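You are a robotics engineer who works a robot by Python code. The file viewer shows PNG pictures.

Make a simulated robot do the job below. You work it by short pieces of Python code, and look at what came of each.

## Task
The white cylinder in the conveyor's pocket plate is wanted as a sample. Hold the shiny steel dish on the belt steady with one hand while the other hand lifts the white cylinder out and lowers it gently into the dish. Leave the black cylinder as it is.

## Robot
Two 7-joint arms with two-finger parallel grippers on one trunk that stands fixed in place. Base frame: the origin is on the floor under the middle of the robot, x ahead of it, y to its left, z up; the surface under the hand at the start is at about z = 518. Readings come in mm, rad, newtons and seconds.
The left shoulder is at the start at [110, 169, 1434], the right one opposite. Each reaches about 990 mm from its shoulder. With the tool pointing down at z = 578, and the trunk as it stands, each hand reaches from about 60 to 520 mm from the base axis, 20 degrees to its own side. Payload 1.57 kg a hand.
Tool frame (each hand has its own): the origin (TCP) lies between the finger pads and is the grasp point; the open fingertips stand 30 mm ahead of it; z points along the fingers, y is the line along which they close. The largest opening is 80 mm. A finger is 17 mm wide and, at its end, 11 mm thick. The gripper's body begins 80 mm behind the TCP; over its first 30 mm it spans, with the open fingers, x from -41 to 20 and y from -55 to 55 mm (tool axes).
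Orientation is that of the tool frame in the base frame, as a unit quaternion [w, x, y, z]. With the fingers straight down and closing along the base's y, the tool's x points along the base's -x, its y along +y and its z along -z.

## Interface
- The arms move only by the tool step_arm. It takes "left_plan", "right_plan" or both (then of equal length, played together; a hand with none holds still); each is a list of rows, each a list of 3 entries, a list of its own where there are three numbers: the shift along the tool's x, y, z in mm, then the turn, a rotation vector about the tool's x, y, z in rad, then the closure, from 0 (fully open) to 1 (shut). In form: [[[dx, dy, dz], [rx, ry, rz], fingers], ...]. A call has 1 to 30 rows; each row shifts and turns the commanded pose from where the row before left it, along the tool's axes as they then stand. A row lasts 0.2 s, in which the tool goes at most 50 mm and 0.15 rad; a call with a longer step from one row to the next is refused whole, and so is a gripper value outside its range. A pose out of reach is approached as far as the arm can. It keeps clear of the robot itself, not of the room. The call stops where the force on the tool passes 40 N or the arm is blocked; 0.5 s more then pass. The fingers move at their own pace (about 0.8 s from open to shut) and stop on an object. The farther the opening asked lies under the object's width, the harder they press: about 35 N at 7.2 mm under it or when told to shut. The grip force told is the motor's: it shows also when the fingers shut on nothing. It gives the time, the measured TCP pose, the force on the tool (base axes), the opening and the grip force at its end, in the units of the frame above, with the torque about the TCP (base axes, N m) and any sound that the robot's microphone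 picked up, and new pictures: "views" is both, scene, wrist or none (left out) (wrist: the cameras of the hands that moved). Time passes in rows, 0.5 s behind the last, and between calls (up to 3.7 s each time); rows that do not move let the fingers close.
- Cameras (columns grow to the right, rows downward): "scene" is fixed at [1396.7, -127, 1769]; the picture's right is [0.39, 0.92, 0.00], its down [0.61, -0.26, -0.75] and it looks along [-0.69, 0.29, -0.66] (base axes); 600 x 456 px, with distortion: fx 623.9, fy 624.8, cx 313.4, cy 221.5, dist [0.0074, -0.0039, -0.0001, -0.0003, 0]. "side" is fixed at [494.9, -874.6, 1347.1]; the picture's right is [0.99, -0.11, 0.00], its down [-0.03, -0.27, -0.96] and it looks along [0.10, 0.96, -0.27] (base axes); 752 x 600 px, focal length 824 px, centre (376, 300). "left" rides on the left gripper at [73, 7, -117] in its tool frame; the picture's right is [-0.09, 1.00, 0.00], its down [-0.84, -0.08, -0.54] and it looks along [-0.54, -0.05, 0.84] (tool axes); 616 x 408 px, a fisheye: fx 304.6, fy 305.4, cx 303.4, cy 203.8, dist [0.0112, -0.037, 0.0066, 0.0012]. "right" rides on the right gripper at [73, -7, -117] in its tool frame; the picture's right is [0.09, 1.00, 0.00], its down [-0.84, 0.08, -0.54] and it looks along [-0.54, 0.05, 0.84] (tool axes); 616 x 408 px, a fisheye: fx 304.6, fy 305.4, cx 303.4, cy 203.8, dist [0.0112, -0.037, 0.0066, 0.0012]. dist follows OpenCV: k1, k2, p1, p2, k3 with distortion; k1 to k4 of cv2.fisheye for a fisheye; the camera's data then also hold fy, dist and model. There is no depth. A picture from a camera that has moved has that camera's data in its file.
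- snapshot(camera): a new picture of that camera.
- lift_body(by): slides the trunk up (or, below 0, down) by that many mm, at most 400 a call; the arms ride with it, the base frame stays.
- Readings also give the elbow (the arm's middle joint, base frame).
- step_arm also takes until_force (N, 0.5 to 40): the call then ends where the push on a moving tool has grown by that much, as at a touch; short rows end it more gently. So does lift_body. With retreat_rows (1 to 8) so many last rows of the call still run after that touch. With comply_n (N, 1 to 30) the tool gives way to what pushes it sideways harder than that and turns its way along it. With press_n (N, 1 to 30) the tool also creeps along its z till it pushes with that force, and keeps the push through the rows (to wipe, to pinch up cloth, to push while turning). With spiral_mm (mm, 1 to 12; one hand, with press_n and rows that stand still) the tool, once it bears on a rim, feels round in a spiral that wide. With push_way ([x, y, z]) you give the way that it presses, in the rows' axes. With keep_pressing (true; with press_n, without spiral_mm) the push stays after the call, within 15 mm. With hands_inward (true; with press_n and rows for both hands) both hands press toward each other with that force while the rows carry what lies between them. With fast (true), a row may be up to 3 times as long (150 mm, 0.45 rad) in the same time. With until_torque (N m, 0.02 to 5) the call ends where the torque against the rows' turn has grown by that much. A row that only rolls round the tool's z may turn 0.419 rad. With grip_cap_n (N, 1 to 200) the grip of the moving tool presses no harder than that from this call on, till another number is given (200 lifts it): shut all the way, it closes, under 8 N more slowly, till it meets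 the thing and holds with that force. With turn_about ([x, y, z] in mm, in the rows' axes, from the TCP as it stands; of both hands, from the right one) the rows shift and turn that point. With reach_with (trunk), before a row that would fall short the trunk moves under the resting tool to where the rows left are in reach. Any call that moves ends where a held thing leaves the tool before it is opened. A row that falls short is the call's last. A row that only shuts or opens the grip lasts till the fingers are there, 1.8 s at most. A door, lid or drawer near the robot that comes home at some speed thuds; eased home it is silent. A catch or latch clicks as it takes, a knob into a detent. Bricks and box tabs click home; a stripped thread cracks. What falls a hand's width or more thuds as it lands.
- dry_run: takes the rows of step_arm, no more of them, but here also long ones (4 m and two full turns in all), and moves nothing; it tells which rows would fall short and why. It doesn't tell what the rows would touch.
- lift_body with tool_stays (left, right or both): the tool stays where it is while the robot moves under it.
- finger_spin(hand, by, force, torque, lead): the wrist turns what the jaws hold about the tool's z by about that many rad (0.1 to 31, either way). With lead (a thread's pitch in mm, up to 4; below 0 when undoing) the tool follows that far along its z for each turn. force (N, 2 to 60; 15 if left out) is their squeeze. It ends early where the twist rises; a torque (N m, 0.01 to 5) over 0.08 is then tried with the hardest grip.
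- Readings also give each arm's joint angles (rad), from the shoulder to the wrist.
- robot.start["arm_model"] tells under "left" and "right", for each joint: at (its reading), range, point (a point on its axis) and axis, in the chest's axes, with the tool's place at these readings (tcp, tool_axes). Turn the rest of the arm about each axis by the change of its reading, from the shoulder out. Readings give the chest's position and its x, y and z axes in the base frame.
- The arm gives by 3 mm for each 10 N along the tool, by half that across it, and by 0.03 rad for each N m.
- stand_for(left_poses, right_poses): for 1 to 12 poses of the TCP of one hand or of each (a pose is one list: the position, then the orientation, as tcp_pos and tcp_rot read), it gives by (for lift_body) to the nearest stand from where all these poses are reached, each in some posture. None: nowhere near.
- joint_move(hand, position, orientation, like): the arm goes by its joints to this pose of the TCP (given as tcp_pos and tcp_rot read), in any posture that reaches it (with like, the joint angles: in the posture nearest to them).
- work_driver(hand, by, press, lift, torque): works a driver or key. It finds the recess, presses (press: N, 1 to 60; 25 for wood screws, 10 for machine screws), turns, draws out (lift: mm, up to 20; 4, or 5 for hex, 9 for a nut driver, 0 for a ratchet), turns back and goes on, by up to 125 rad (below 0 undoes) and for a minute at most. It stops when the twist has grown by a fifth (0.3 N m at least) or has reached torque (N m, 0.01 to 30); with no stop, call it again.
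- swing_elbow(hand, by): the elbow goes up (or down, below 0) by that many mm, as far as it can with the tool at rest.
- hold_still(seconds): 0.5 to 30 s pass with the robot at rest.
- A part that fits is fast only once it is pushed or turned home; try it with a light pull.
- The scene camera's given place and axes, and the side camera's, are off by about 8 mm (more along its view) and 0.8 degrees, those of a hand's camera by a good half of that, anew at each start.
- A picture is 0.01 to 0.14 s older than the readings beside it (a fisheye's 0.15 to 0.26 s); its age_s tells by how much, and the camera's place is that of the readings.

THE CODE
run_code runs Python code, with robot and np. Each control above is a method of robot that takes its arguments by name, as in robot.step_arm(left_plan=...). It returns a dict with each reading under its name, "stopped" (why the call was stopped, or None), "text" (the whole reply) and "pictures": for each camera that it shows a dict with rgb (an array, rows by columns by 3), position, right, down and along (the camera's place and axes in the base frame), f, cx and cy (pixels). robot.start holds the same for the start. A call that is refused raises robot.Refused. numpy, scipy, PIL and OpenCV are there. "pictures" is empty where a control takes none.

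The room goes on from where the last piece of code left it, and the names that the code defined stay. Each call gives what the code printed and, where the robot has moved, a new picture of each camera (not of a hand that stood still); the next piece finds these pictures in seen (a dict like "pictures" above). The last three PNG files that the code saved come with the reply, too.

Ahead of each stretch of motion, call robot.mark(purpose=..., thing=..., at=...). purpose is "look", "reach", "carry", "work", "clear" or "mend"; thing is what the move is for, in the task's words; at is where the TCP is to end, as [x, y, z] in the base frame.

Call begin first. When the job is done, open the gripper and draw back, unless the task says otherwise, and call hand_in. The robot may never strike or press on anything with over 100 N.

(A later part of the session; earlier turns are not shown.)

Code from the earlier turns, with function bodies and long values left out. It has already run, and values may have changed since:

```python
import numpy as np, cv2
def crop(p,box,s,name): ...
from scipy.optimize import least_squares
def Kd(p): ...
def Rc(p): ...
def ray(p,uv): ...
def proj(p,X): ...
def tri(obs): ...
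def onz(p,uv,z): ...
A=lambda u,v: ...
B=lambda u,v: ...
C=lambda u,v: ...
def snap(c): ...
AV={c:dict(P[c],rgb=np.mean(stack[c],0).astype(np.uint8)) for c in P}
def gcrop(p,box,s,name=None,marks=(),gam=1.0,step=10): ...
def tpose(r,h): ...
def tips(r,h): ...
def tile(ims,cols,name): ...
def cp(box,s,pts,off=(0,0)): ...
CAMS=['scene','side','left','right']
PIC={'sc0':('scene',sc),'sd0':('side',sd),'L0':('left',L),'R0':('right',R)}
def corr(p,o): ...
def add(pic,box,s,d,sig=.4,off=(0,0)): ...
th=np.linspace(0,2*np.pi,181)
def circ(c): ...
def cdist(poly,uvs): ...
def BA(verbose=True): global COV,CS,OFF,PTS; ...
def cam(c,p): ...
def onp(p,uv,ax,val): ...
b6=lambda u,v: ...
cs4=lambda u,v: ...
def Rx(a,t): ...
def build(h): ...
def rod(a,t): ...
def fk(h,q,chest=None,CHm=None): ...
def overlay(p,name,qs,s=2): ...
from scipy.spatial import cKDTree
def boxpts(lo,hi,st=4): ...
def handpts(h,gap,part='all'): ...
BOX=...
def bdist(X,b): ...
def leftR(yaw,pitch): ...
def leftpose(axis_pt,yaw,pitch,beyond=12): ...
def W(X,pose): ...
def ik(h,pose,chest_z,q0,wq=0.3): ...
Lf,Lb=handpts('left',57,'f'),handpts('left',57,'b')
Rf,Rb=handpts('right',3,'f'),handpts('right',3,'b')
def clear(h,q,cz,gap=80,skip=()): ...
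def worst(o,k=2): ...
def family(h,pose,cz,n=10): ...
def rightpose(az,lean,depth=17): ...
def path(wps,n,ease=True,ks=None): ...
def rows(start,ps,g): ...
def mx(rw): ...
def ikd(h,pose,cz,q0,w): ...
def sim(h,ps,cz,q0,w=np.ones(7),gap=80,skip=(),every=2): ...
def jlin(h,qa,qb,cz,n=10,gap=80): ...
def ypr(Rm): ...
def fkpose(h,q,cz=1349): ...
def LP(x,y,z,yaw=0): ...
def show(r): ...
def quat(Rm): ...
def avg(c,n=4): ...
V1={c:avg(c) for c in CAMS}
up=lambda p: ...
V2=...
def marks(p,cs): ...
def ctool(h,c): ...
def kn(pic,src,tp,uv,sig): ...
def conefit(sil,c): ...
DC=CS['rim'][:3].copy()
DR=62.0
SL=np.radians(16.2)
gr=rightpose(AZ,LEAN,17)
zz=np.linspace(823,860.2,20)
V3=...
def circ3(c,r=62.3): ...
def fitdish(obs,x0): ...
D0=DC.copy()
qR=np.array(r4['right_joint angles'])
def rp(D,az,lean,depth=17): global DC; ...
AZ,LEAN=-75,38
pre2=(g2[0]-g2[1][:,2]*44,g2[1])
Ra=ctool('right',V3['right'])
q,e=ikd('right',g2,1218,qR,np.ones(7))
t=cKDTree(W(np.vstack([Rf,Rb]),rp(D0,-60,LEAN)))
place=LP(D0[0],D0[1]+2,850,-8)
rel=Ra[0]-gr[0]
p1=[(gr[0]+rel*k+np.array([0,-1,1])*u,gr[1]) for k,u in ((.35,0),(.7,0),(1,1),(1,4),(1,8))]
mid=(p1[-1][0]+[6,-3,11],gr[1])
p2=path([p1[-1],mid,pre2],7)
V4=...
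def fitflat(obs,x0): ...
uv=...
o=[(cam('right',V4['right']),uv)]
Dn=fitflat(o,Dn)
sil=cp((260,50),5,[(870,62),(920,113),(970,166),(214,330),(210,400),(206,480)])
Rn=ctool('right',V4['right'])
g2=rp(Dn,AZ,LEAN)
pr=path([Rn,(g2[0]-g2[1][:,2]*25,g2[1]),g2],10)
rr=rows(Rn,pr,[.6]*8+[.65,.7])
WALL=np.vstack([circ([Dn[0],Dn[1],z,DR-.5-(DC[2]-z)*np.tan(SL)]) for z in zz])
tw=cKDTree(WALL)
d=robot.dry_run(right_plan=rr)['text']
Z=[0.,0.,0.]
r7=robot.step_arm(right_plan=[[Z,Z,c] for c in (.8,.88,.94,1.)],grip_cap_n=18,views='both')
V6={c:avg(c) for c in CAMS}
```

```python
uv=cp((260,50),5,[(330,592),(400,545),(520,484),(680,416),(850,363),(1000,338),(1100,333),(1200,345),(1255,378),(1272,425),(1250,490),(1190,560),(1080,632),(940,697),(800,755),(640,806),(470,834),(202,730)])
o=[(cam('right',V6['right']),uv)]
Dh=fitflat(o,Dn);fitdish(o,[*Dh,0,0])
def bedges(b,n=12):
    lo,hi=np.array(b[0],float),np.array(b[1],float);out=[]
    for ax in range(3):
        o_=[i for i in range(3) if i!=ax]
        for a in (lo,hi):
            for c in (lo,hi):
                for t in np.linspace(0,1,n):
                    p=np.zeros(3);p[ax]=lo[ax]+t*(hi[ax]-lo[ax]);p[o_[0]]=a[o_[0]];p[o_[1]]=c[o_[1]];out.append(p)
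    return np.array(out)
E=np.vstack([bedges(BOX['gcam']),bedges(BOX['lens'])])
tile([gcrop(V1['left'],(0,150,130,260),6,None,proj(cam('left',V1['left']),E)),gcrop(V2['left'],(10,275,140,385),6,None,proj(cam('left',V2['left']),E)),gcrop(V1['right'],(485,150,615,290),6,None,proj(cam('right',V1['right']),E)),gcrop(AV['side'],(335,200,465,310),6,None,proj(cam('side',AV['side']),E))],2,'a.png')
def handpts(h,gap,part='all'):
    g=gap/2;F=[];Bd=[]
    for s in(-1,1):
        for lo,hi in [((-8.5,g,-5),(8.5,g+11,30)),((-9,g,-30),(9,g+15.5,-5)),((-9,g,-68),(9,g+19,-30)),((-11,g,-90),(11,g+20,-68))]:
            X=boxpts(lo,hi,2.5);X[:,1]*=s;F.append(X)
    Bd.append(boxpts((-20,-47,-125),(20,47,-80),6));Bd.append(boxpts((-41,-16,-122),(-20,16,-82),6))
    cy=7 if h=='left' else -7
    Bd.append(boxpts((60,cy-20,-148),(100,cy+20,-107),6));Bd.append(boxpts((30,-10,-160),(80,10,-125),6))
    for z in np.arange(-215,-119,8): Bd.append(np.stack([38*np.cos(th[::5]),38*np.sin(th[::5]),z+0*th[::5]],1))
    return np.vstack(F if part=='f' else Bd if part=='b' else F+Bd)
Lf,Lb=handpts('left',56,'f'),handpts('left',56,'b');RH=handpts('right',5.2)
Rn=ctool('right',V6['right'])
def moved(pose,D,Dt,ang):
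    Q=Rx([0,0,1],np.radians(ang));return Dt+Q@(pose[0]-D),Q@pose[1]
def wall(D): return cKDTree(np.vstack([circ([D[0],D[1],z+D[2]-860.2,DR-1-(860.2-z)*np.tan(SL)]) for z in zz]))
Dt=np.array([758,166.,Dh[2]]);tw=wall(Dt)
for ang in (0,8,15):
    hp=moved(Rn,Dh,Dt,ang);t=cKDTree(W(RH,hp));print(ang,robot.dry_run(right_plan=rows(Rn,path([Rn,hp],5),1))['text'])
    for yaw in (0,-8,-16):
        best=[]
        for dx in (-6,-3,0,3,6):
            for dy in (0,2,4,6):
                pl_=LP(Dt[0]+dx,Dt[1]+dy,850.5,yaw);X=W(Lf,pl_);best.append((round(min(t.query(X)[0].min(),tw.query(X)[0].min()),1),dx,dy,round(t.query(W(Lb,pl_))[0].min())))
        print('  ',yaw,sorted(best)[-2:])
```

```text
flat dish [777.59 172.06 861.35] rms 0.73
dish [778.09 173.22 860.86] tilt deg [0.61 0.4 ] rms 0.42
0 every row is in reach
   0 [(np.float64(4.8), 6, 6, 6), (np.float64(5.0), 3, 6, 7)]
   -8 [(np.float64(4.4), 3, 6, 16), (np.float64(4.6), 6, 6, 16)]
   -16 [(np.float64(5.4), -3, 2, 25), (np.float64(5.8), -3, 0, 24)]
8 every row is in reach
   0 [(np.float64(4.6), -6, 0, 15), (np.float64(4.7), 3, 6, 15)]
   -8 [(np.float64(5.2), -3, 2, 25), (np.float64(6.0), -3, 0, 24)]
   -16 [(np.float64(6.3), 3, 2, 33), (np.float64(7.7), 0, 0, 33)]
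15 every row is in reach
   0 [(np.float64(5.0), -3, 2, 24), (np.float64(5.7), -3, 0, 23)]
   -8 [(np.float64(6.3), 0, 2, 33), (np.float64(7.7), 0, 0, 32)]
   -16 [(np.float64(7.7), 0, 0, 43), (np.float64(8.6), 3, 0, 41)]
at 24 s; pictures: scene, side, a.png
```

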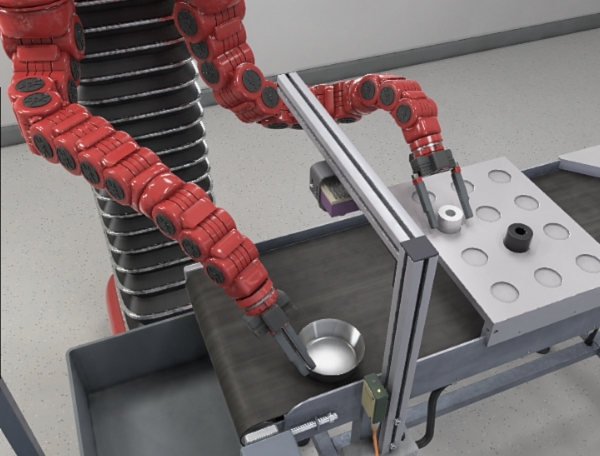

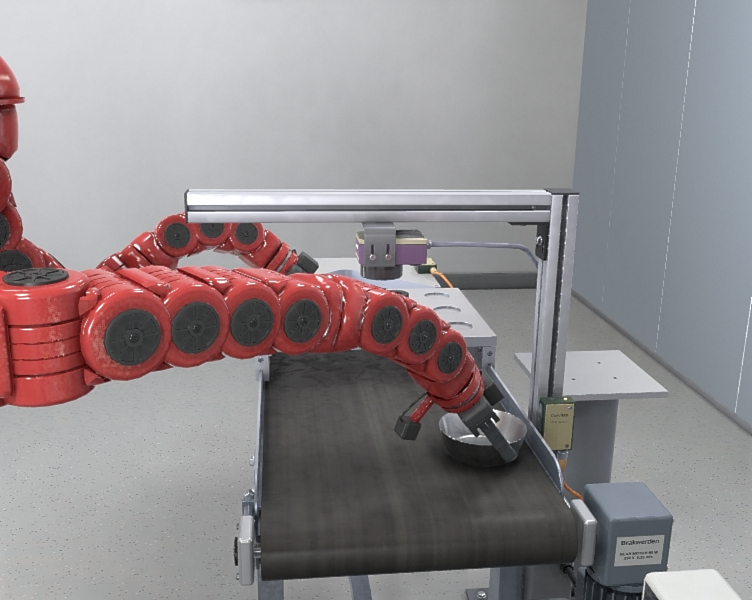

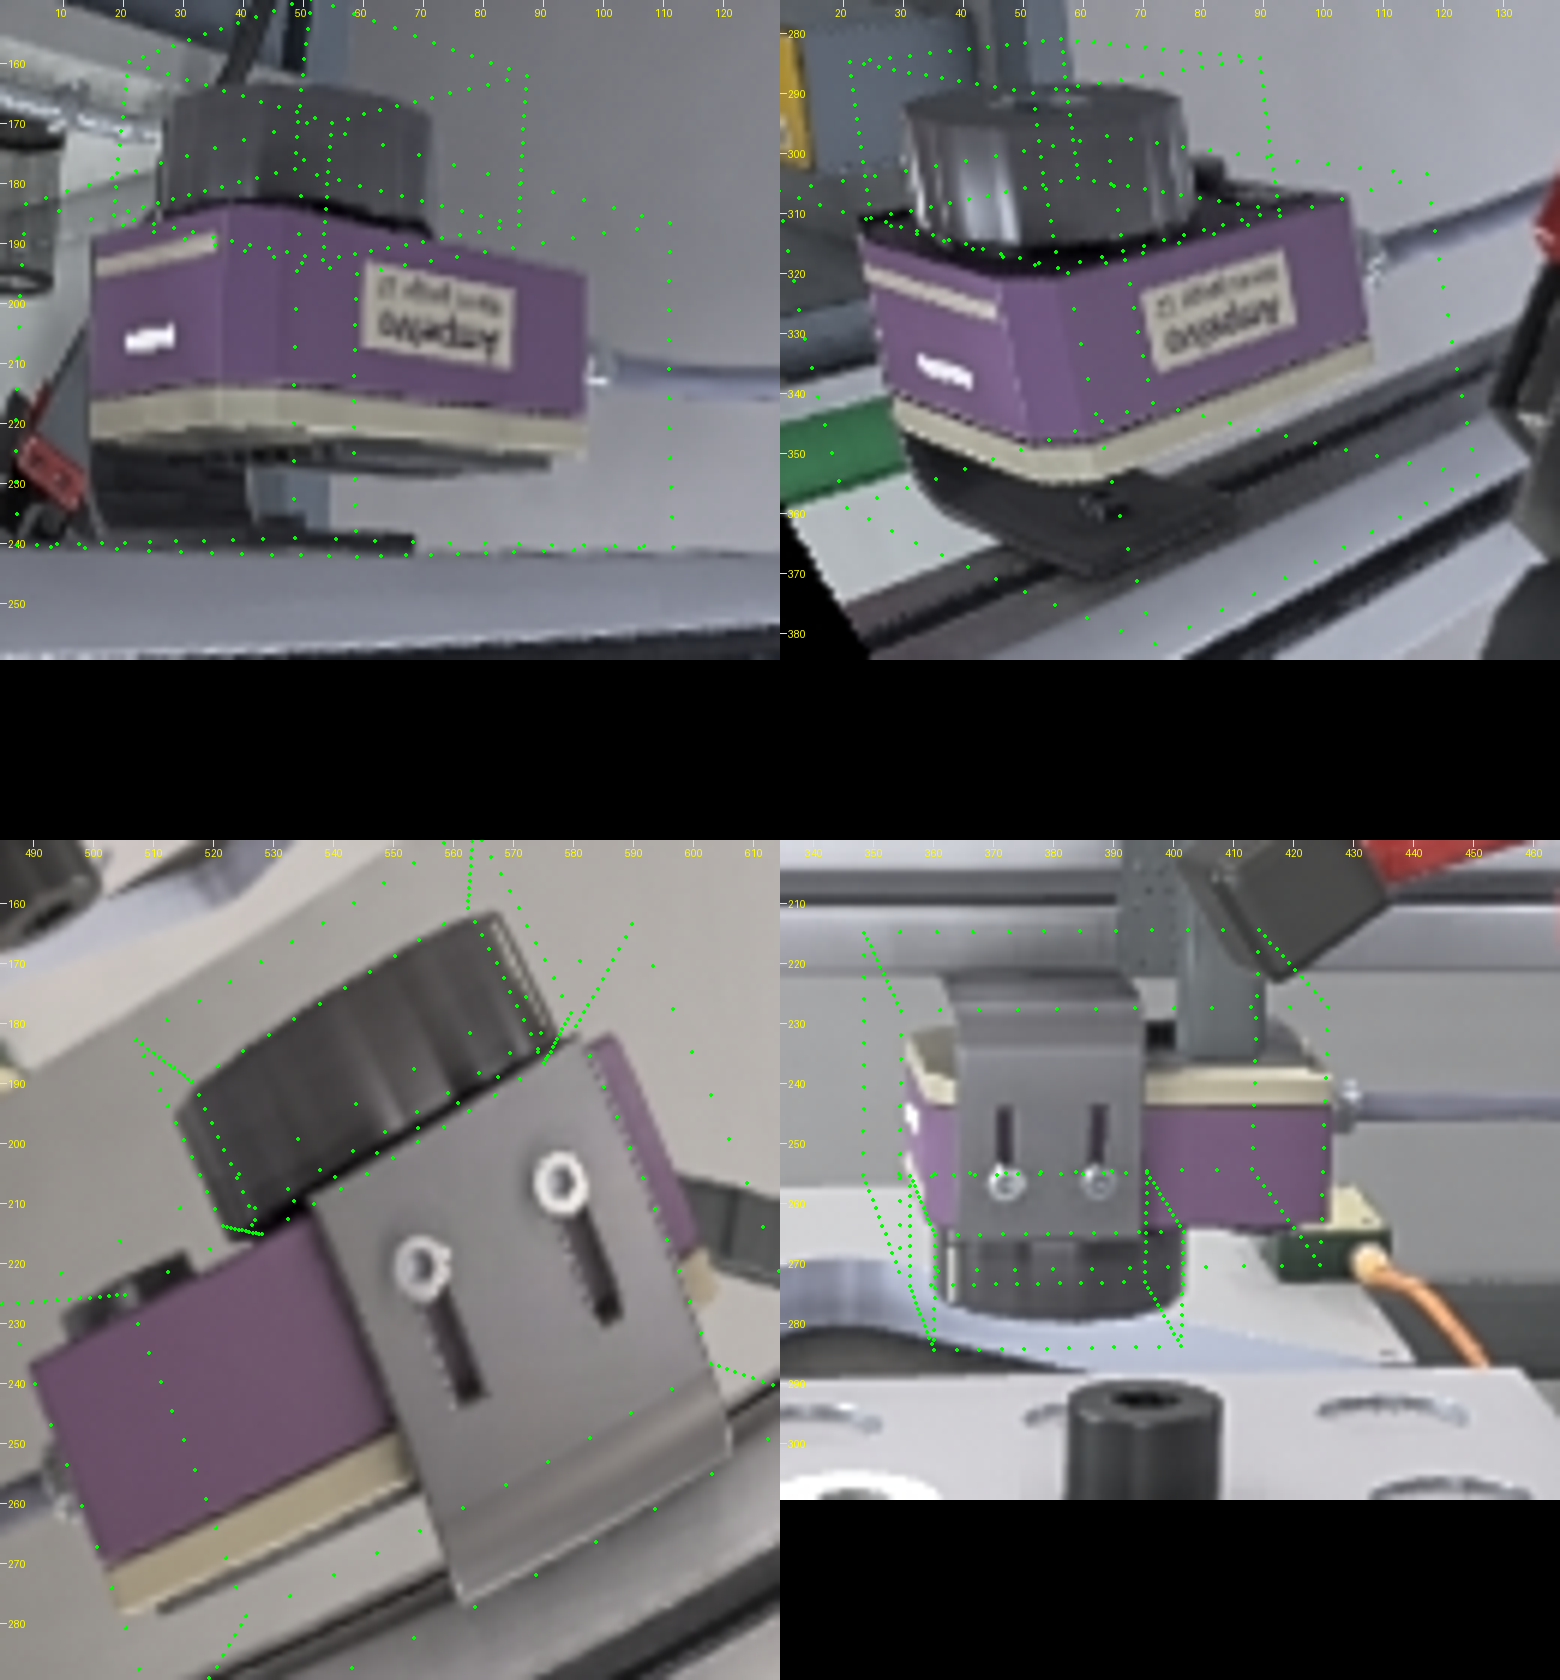

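```python
Dh=np.array([777.8,172.6,861.]);Dt=Dh+[-18.5,-8,0]
hp=moved(Rn,Dh,Dt,15);pr=path([Rn,hp],7)
pr=[(p+[0,0,dz],Q) for (p,Q),dz in zip(pr,[.8,1.5,1.5,1.5,1.2,.5,0])]
rr=rows(Rn,pr,1.);print(hp[0],mx(rr));d=robot.dry_run(right_plan=rr)['text'];print(d)
if d=='every row is in reach':
    robot.mark(purpose='mend',thing='steel dish',at=[float(v) for v in hp[0]])
    r8=robot.step_arm(right_plan=rr+[[Z,Z,1.]]*2,views='both');show(r8)
    V7={c:avg(c) for c in CAMS}
    gcrop(V7['right'],(260,50,540,250),5,'a.png',marks(cam('right',V7['right']),[[*Dt,62.3]]),gam=.55,step=20)
    gcrop(V7['scene'],(240,290,380,395),9,'b.png',marks(cam('scene',V7['scene']),[[*Dt,62.3]]),gam=.55)
    tile([gcrop(V7['left'],(0,130,130,230),7,None,marks(cam('left',V7['left']),[[*Dt,62.3]]),gam=.55),gcrop(V7['left'],(210,90,400,230),5,None,marks(cam('left',V7['left']),[CS['wtop']]))],1,'c.png')
    print(ctool('right',V7['right'])[0],ctool('left',V7['left'])[0])
```

```text
[780.7  106.44 867.21] (np.float64(1.5), np.float64(0.073))
every row is in reach
t: 26.3
left_tcp_pos: [599.1, 512.5, 933.5]
left_tcp_rot: [0.432, 0.002, 0.902, 0.0]
left_wrist_force: [1.2, 0.5, 0.9]
left_mean force: [-0.3, -0.17, -0.04]
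left_wrist_torque: [-0.01, 0.01, -0.02]
left_finger_gap: 72.0
left_finger_force: 0.0
left_joint angles: [0.527, 0.208, 0.485, 0.4, 1.374, -0.464, -0.405]
left_elbow: [243.3, 441.3, 1006.1]
right_tcp_pos: [780.5, 107.9, 867.5]
right_tcp_rot: [0.28, -0.197, 0.916, 0.21]
right_wrist_force: [0.6, -0.7, -0.2]
right_mean force: [0.12, 0.23, -0.76]
right_wrist_torque: [-0.05, -0.04, -0.03]
right_finger_gap: 5.3
right_finger_force: 16.1
right_joint angles: [0.26, 0.447, -0.342, 0.051, 0.206, -0.319, -0.122]
right_elbow: [496.1, -102.1, 1079.1]
right joints allow a turn about the tool's z of: [3.665, -2.793]
trunk travel left (down, up): [-612.0, 278.0]
chest position: [4.2, 1.5, 1212.8]
chest axes: [[1.0, 0.0, -0.003], [0.0, 1.0, -0.0013], [0.003, 0.0013, 1.0]]
[779.93 106.86 867.41] [600.62 513.87 933.62]
at 26 s; pictures: scene, right, side, a.png, b.png, c.png
```

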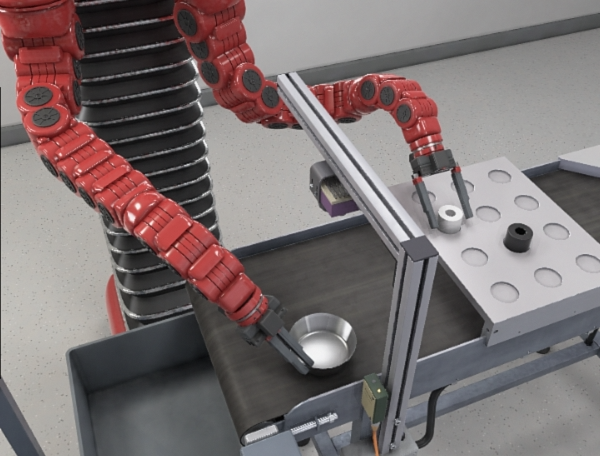

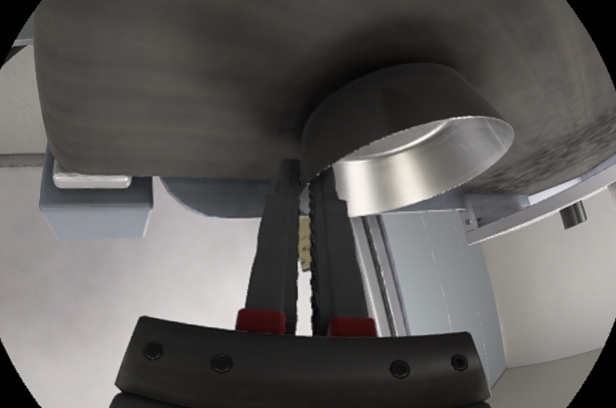

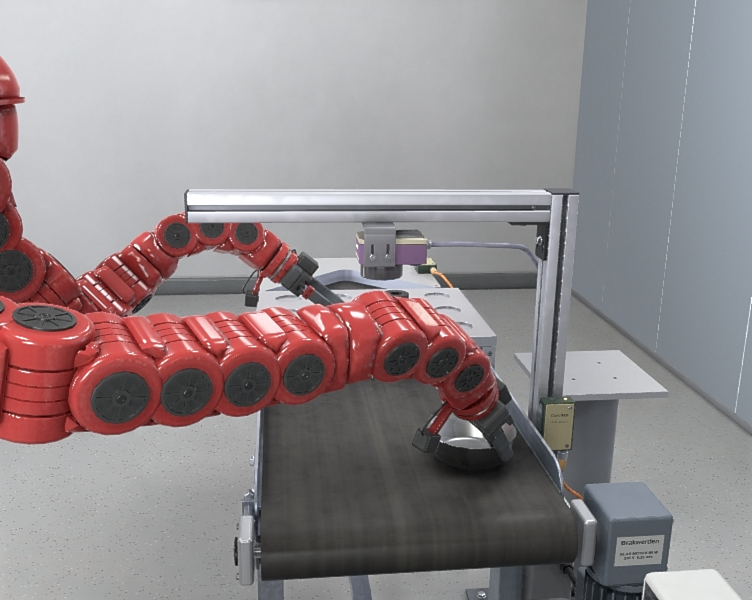

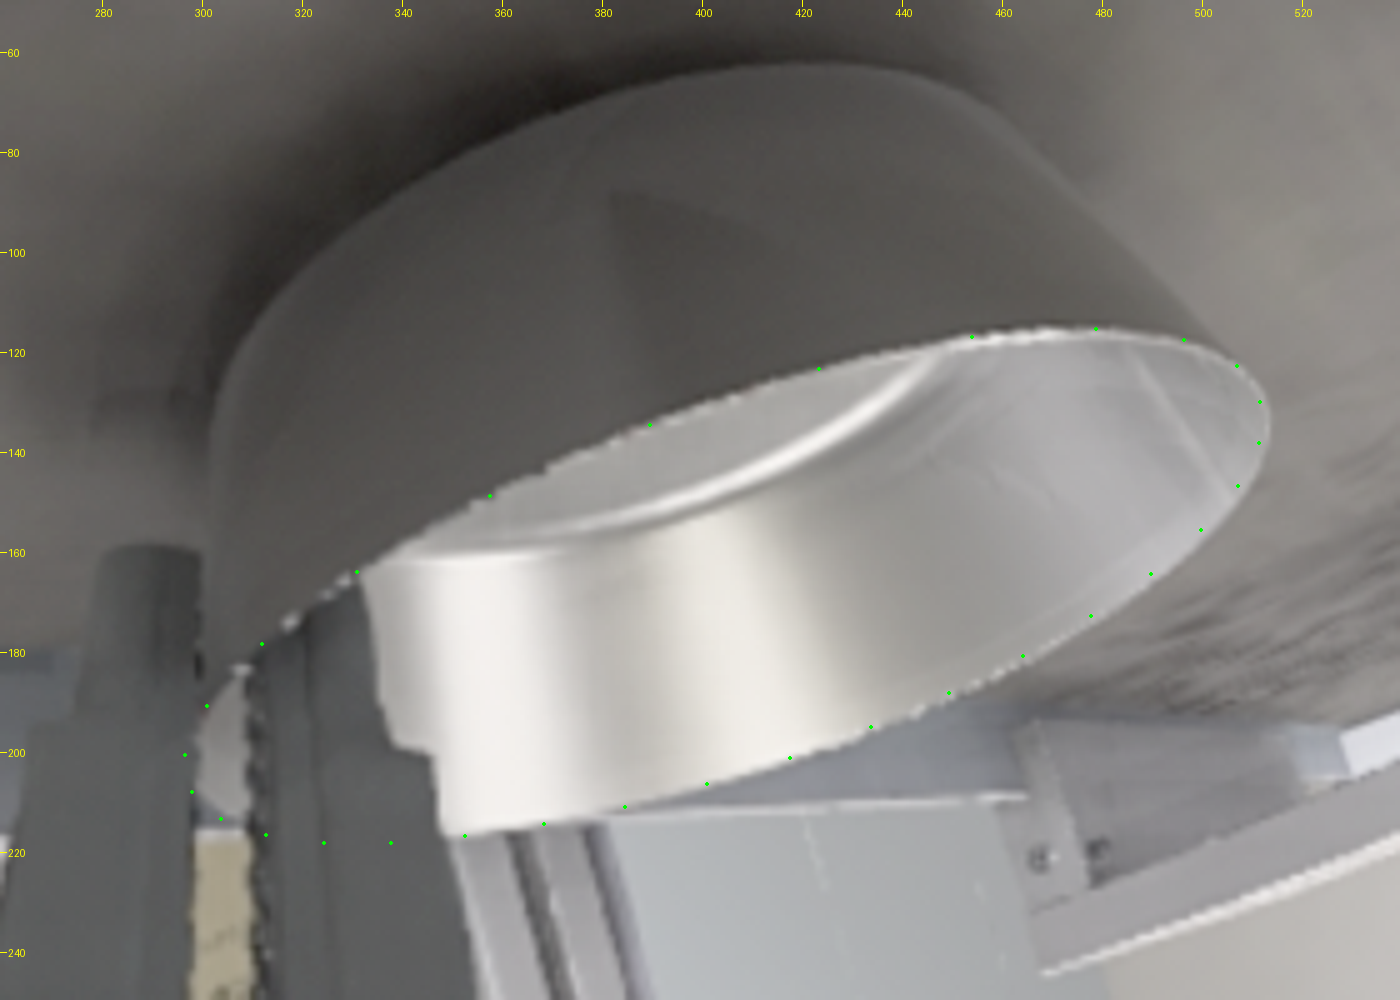

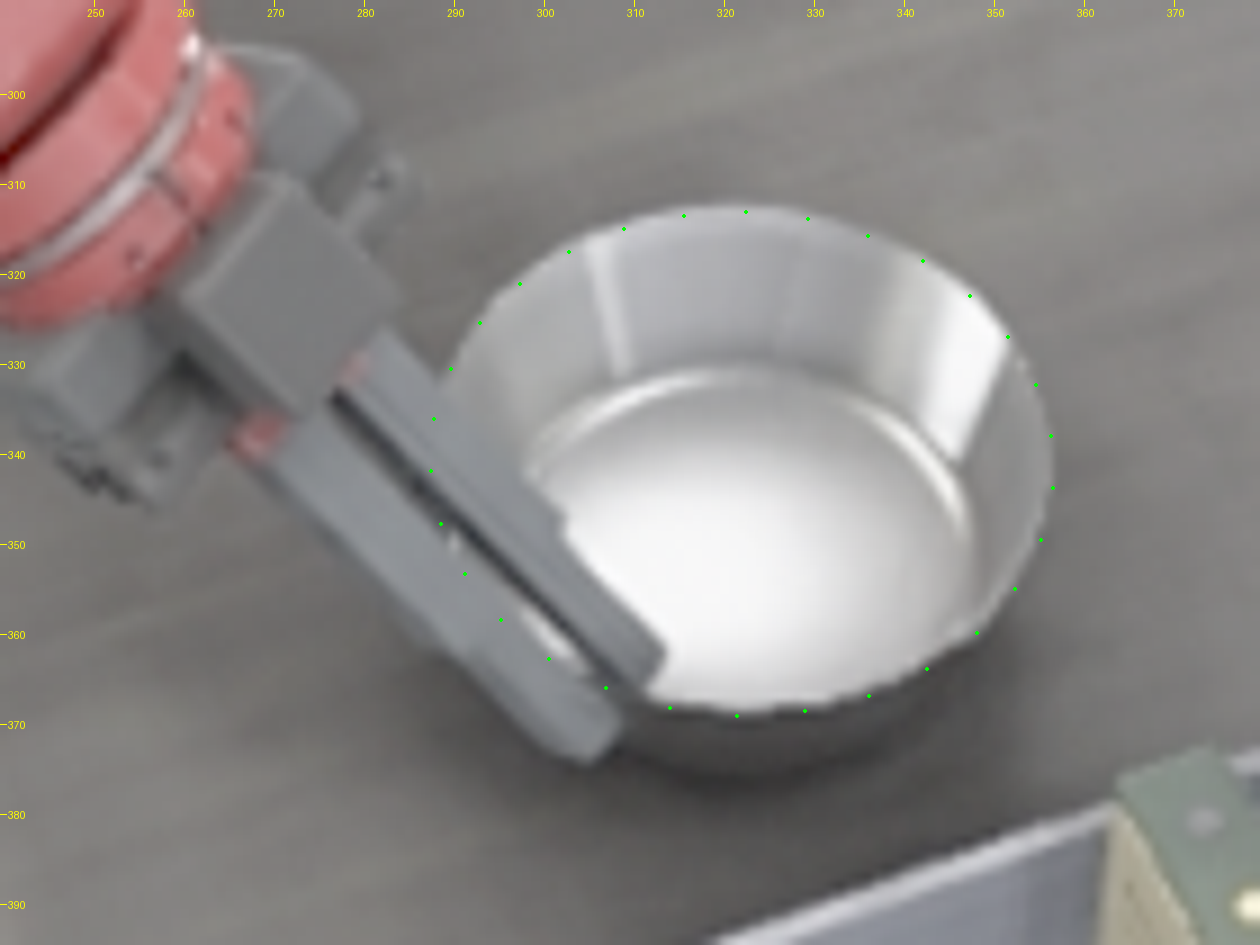

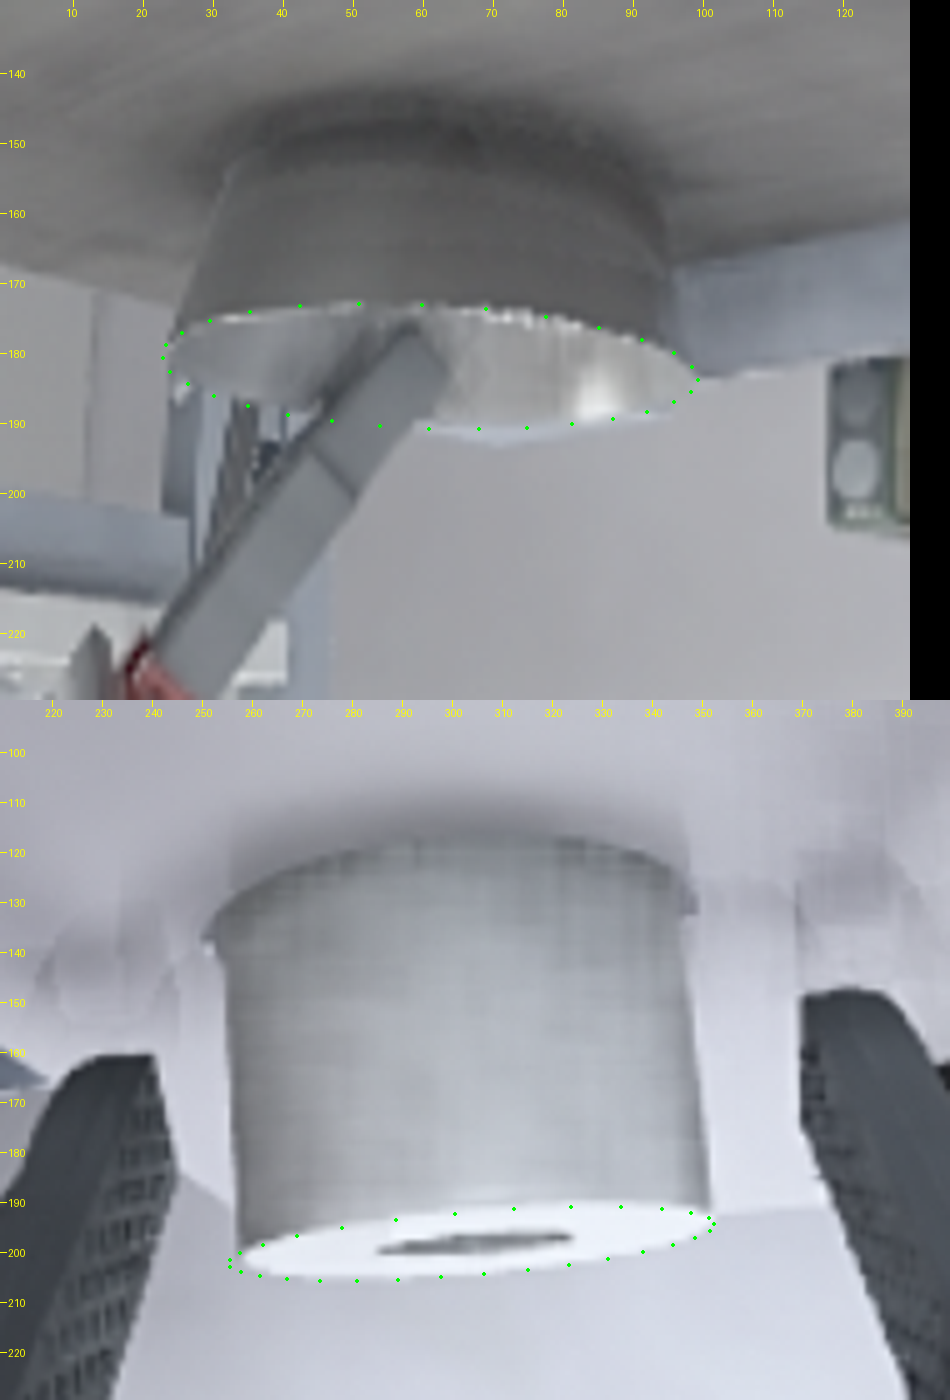

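```python
Ln=ctool('left',V7['left']);Rn=ctool('right',V7['right'])
tgt=(Ln[0]+[-2.5,-1.8,1.5],Ln[1])
rl=rows(Ln,path([Ln,tgt],3,False),[.15,.22,.28])+[[Z,Z,1.],[Z,Z,1.],[Z,Z,1.]]
rr=rows(Rn,path([Rn,(Rn[0]-[0,0,.9],Rn[1])],3,False),1.)+[[Z,Z,1.]]*3
robot.mark(purpose='reach',thing='white cylinder',at=[float(v) for v in tgt[0]])
r9=robot.step_arm(left_plan=rl,right_plan=rr,grip_cap_n=18,views='both');show(r9)
V8={c:avg(c) for c in CAMS}
gcrop(V8['left'],(210,90,400,230),6,'a.png',marks(cam('left',V8['left']),[CS['wtop']]))
gcrop(V8['scene'],(240,290,380,395),9,'b.png',marks(cam('scene',V8['scene']),[[*Dt,62.3]]),gam=.55)
print(ctool('right',V8['right'])[0],ctool('left',V8['left'])[0])
```

```text
t: 28.9
left_tcp_pos: [596.4, 510.0, 936.6]
left_tcp_rot: [0.43, 0.001, 0.903, 0.001]
left_wrist_force: [1.2, -0.2, -0.3]
left_mean force: [0.11, 0.17, -0.26]
left_wrist_torque: [0.02, 0.02, 0.03]
left_finger_gap: 49.2
left_finger_force: 16.5
left_joint angles: [0.539, 0.206, 0.49, 0.408, 1.384, -0.468, -0.379]
left_elbow: [236.5, 442.4, 1009.7]
right_tcp_pos: [780.7, 106.4, 867.0]
right_tcp_rot: [0.28, -0.194, 0.917, 0.21]
right_wrist_force: [0.3, 1.5, 2.1]
right_mean force: [0.48, 0.71, 2.02]
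right_wrist_torque: [0.02, -0.02, 0.01]
right_finger_gap: 5.2
right_finger_force: 16.6
right_joint angles: [0.264, 0.445, -0.344, 0.052, 0.204, -0.319, -0.122]
right_elbow: [496.0, -101.5, 1077.8]
left joints allow a turn about the tool's z of: [2.618, -3.316]
right joints allow a turn about the tool's z of: [3.665, -2.793]
trunk travel left (down, up): [-612.0, 278.0]
chest position: [4.1, 1.6, 1212.8]
chest axes: [[1.0, 0.0, -0.0029], [0.0, 1.0, -0.0014], [0.0029, 0.0014, 1.0]]
[779.28 105.8  866.75] [596.27 510.93 937.2 ]
at 29 s; pictures: scene, left, side, a.png, b.png
```

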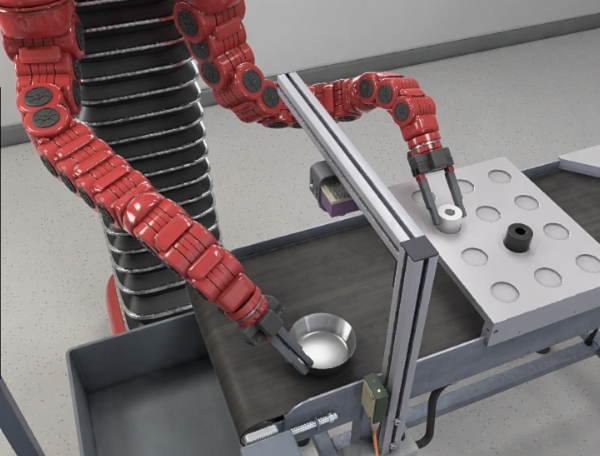

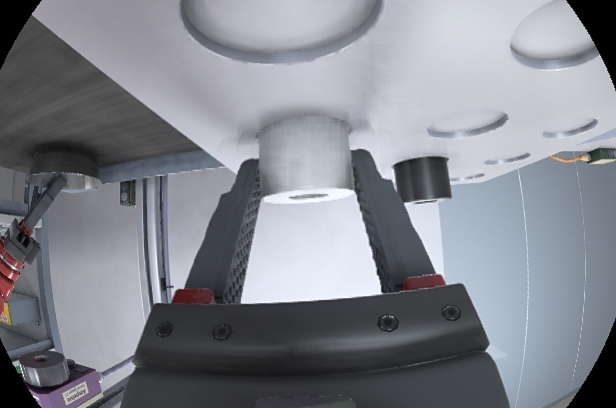

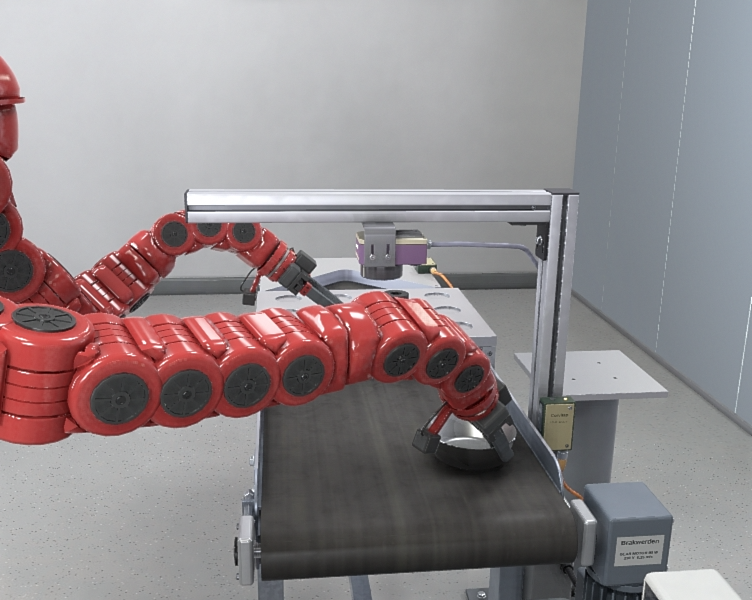

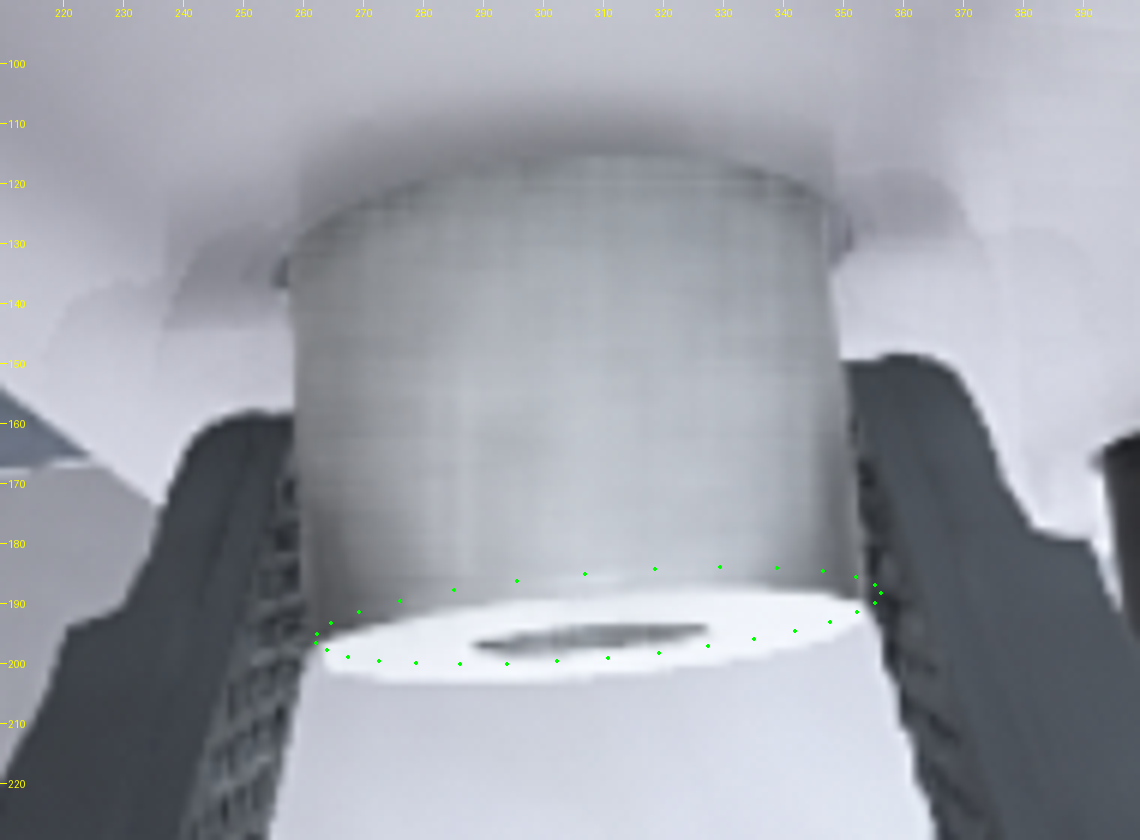

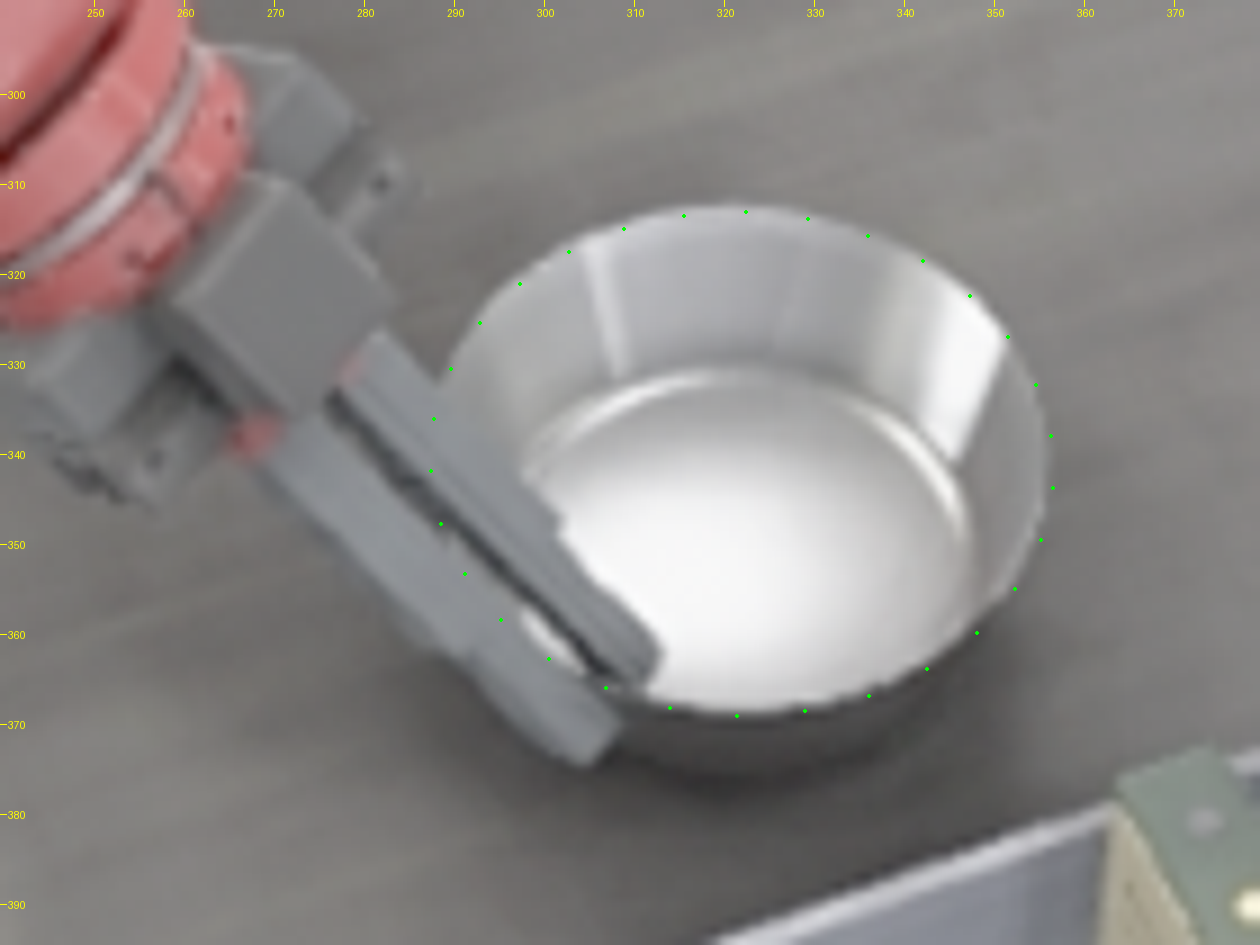

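```python
Ln=ctool('left',V8['left']);Rn=ctool('right',V8['right']);qL=np.array(r9['left_joint angles']);CZ=r9['chest position'][2]
B0=np.array([611.5,511.0,894.5]);Bt=Ln[1].T@(B0-Ln[0]);print('bottom in tool',Bt)
def BP(x,y,z,yaw=0,dp=0):
    Q=Rx([0,0,1],np.radians(yaw))@Rx([0,1,0],-np.radians(dp))@Ln[1];return np.array([x,y,z])-Q@Bt,Q
Dt=np.array([758.8,164.3,860.8])
above=BP(Dt[0],Dt[1]+1,879,-5,9);place=BP(Dt[0],Dt[1]+.5,821.5,-12,0)
lift=[BP(611.5,511,894.5+dz) for dz in (2,7,15)]
pc=lift+path([lift[-1],BP(612,503,921),BP(616,470,926,0,1),BP(626,410,920,0,4),BP(652,330,892,0,8),BP(700,245,881,0,9),above],22)
pd=path([above,BP(Dt[0],Dt[1]+.5,852,-10,3),BP(Dt[0],Dt[1]+.5,835,-12,0),place],7)
rl=rows(Ln,pc,1.);print(mx(rl))
for w in (np.ones(7),np.array([1,3,2,4,1,3,1.])): sim('left',pc+pd,CZ,qL,w,gap=49,skip=('plate','belt'),every=3);print()
tR=cKDTree(W(RH,Rn));tw=wall(Dt);LH=handpts('left',49.2)
CY=np.vstack([circ([*B0[:2],z,25])[::4] for z in (894.5,915,934.5)]);CYt=(CY-Ln[0])@Ln[1]
for i,p in enumerate(pc+pd):
    X=W(LH,p);Y=W(CYt,p)
    print(i,p[0].round(),'right hand',round(min(tR.query(X)[0].min(),tR.query(Y)[0].min())),'wall',round(min(tw.query(X)[0].min(),tw.query(Y)[0].min())),'plate',round(min(bdist(X,BOX['plate']).min(),bdist(Y,BOX['plate']).min())),'belt',round(bdist(X,BOX['belt']).min()))
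print(robot.dry_run(left_plan=rows(Ln,pc+pd[1::2]+pd[-1:],1.))['text'])
```

```text
bottom in tool [23.5   0.04 38.76]
(np.float64(22.5), np.float64(0.024))
0 [596. 511. 939.] [ 0.53  0.21  0.49  0.4   1.38 -0.47 -0.39] 0 [ 242.  442. 1009.] [('black', 72), ('rail1', 77)]
3 [596. 509. 955.] [ 0.54  0.22  0.49  0.41  1.39 -0.48 -0.36] 0 [ 244.  445. 1019.] [('black', 73), ('rail1', 93)]
6 [600. 469. 968.] [ 0.55  0.2   0.51  0.46  1.4  -0.47 -0.18] 0 [ 239.  435. 1023.] [('black', 99), ('rail1', 104)]
9 [608. 407. 961.] [ 0.53  0.16  0.53  0.52  1.35 -0.43  0.04] 0 [ 231.  414. 1013.] [('rail1', 88), ('beam', 97)]
12 [624. 350. 938.] [ 0.43  0.11  0.56  0.55  1.19 -0.37  0.23] 0 [236. 387. 994.] [('rail1', 58), ('beam', 66)]
15 [649. 293. 926.] [ 0.26  0.09  0.55  0.56  0.97 -0.37  0.41] 0 [263. 357. 981.] [('beam', 50), ('lens', 51)]
18 [683. 238. 921.] [ 0.03  0.1   0.52  0.54  0.77 -0.39  0.5 ] 0 [304. 319. 973.] [('lens', 40), ('beam', 51)]
21 [720. 188. 919.] [-0.18  0.12  0.5   0.49  0.69 -0.39  0.46] 0 [343. 281. 970.] [('lens', 22), ('gcam', 33)]
24 [737. 167. 919.] [-0.26  0.13  0.49  0.46  0.68 -0.38  0.4 ] 0 [359. 264. 970.] [('lens', 18), ('gcam', 23)]
27 [740. 168. 903.] [-0.26  0.15  0.48  0.43  0.78 -0.39  0.25] 0 [367. 265. 971.] [('lens', 9), ('gcam', 18)]
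30 [744. 168. 868.] [-0.29  0.16  0.45  0.39  0.83 -0.39  0.08] 0 [376. 259. 963.] [('lens', 13), ('gcam', 32)]
31 [744. 168. 864.] [-0.29  0.16  0.45  0.39  0.83 -0.39  0.07] 0 [376. 259. 961.] [('lens', 16), ('gcam', 35)]

0 [596. 511. 939.] [ 0.53  0.21  0.49  0.4   1.38 -0.47 -0.39] 0 [ 242.  442. 1009.] [('black', 72), ('rail1', 77)]
3 [596. 509. 955.] [ 0.53  0.22  0.5   0.41  1.39 -0.48 -0.36] 0 [ 244.  445. 1020.] [('black', 73), ('rail1', 93)]
6 [600. 469. 968.] [ 0.54  0.2   0.52  0.46  1.42 -0.47 -0.19] 0 [ 238.  435. 1025.] [('black', 99), ('rail1', 104)]
9 [608. 407. 961.] [ 0.53  0.16  0.53  0.52  1.35 -0.43  0.04] 0 [ 231.  414. 1012.] [('rail1', 88), ('beam', 97)]
12 [624. 350. 938.] [ 0.45  0.12  0.53  0.56  1.15 -0.39  0.22] 0 [238. 385. 988.] [('rail1', 58), ('beam', 66)]
15 [649. 293. 926.] [ 0.27  0.1   0.52  0.56  0.94 -0.38  0.38] 0 [265. 354. 976.] [('beam', 51), ('lens', 51)]
18 [683. 238. 921.] [ 0.04  0.1   0.51  0.54  0.76 -0.39  0.49] 0 [305. 317. 970.] [('lens', 40), ('beam', 51)]
21 [720. 188. 919.] [-0.17  0.12  0.48  0.49  0.68 -0.39  0.45] 0 [344. 279. 967.] [('lens', 22), ('gcam', 33)]
24 [737. 167. 919.] [-0.25  0.13  0.47  0.46  0.66 -0.38  0.39] 0 [360. 262. 967.] [('lens', 18), ('gcam', 23)]
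27 [740. 168. 903.] [-0.25  0.15  0.46  0.44  0.76 -0.39  0.24] 0 [368. 263. 968.] [('lens', 9), ('gcam', 18)]
30 [744. 168. 868.] [-0.26  0.16  0.43  0.4   0.81 -0.39  0.07] 0 [377. 258. 961.] [('lens', 13), ('gcam', 32)]
31 [744. 168. 864.] [-0.27  0.16  0.43  0.4   0.81 -0.39  0.06] 0 [376. 257. 958.] [('lens', 16), ('gcam', 35)]

0 [596. 511. 939.] right hand 383 wall 285 plate -4 belt 93
1 [596. 511. 944.] right hand 382 wall 287 plate 2 belt 98
2 [596. 511. 952.] right hand 382 wall 289 plate 10 belt 106
3 [596. 509. 955.] right hand 381 wall 288 plate 13 belt 109
4 [597. 504. 963.] right hand 375 wall 286 plate 20 belt 116
5 [598. 491. 967.] right hand 363 wall 275 plate 24 belt 120
6 [600. 469. 968.] right hand 341 wall 256 plate 26 belt 122
7 [602. 448. 967.] right hand 320 wall 237 plate 24 belt 121
8 [605. 427. 964.] right hand 299 wall 218 plate 22 belt 119
9 [608. 407. 961.] right hand 279 wall 199 plate 24 belt 116
10 [613. 387. 955.] right hand 259 wall 179 plate 36 belt 110
11 [618. 368. 947.] right hand 239 wall 158 plate 48 belt 99
12 [624. 350. 938.] right hand 219 wall 137 plate 63 belt 89
13 [631. 331. 932.] right hand 200 wall 117 plate 80 belt 81
14 [639. 312. 929.] right hand 180 wall 97 plate 97 belt 77
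15 [649. 293. 926.] right hand 159 wall 75 plate 114 belt 73
16 [660. 274. 923.] right hand 139 wall 55 plate 132 belt 70
17 [671. 256. 921.] right hand 120 wall 36 plate 149 belt 68
18 [683. 238. 921.] right hand 100 wall 23 plate 166 belt 67
19 [694. 221. 920.] right hand 80 wall 18 plate 182 belt 66
20 [707. 204. 919.] right hand 62 wall 15 plate 197 belt 66
21 [720. 188. 919.] right hand 43 wall 17 plate 211 belt 65
22 [729. 176. 919.] right hand 29 wall 28 plate 221 belt 65
23 [735. 169. 919.] right hand 21 wall 36 plate 227 belt 65
24 [737. 167. 919.] right hand 19 wall 39 plate 229 belt 65
25 [737. 167. 917.] right hand 18 wall 38 plate 228 belt 65
26 [739. 167. 912.] right hand 17 wall 36 plate 226 belt 63
27 [740. 168. 903.] right hand 15 wall 31 plate 222 belt 58
28 [743. 168. 889.] right hand 10 wall 25 plate 217 belt 43
29 [744. 168. 877.] right hand 11 wall 18 plate 213 belt 30
30 [744. 168. 868.] right hand 9 wall 13 plate 212 belt 21
31 [744. 168. 864.] right hand 10 wall 11 plate 211 belt 18
every row is in reach
at 29 s; pictures: scene, side
```

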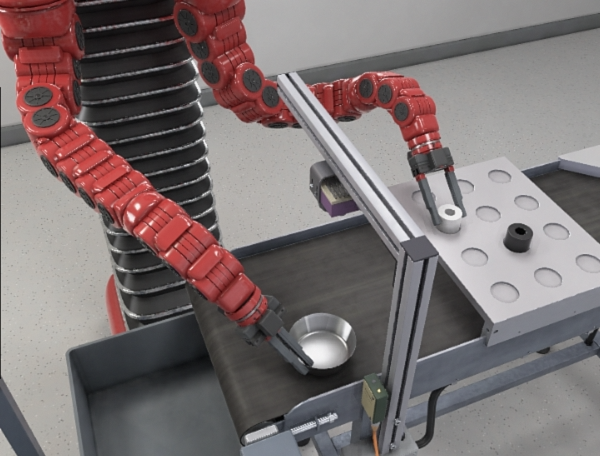

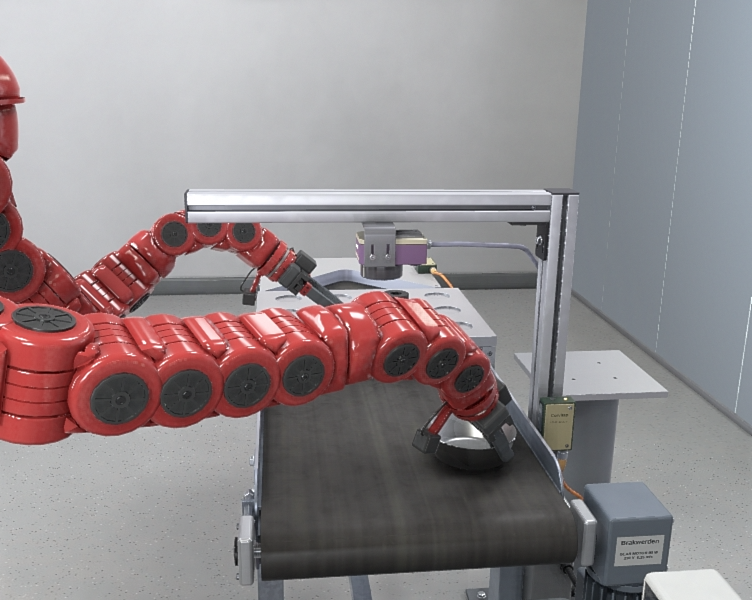

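```python
above=BP(Dt[0],Dt[1]+1,879,-3,10)
pc=lift+path([lift[-1],BP(612,503,921),BP(616,470,926,0,1),BP(626,410,920,0,4),BP(652,330,893,0,8),BP(698,245,882,0,10),above],24)
rl=rows(Ln,pc,1.);print(mx(rl));d=robot.dry_run(left_plan=rl)['text'];print(d)
if d=='every row is in reach':
    robot.mark(purpose='carry',thing='white cylinder',at=[float(v) for v in above[0]])
    r10=robot.step_arm(left_plan=rl,views='both');show(r10)
    V9={c:avg(c) for c in CAMS}
    print(above[0],ctool('right',V9['right'])[0],ctool('left',V9['left'])[0],worst(clear('left',np.array(r10['left_joint angles']),r10['chest position'][2],49),4))
    gcrop(V9['left'],(150,0,460,260),4,'a.png',marks(cam('left',V9['left']),[[*Dt,62.3]]),step=20,gam=.7)
    gcrop(V9['scene'],(230,230,380,395),7,'b.png',marks(cam('scene',V9['scene']),[[*Dt,62.3]]),gam=.6)
    gcrop(V9['right'],(260,50,600,330),4,'c.png',marks(cam('right',V9['right']),[[*Dt,62.3]]),gam=.6,step=20)
```

```text
(np.float64(20.4), np.float64(0.017))
every row is in reach
t: 34.8
left_tcp_pos: [735.7, 165.9, 918.0]
left_tcp_rot: [0.508, 0.022, 0.861, -0.011]
left_wrist_force: [0.0, -0.2, -0.6]
left_wrist_torque: [0.0, 0.03, 0.0]
left_finger_gap: 49.2
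left_finger_force: 16.9
left_joint angles: [-0.243, 0.129, 0.456, 0.476, 0.576, -0.394, 0.456]
left_elbow: [358.1, 257.6, 959.7]
right_tcp_pos: [780.4, 105.9, 866.9]
right_tcp_rot: [0.28, -0.194, 0.916, 0.21]
right_wrist_force: [0.0, 0.7, 3.4]
right_wrist_torque: [0.01, 0.0, -0.01]
right_finger_gap: 5.2
right_finger_force: 15.6
right_joint angles: [0.278, 0.45, -0.354, 0.049, 0.206, -0.318, -0.113]
right_elbow: [497.1, -101.7, 1077.0]
left joints allow a turn about the tool's z of: [3.491, -3.665]
trunk travel left (down, up): [-612.0, 278.0]
chest position: [3.4, 1.8, 1208.2]
chest axes: [[1.0, 0.0, -0.003], [0.0, 1.0, -0.0005], [0.003, 0.0005, 1.0]]
[736.42 166.4  918.4 ] [780.9  105.92 866.55] [737.76 165.13 918.62] [('lens', 27), ('gcam', 31), ('belt', 63), ('beam', 64)]
at 35 s; pictures: scene, left, side, a.png, b.png, c.png
```

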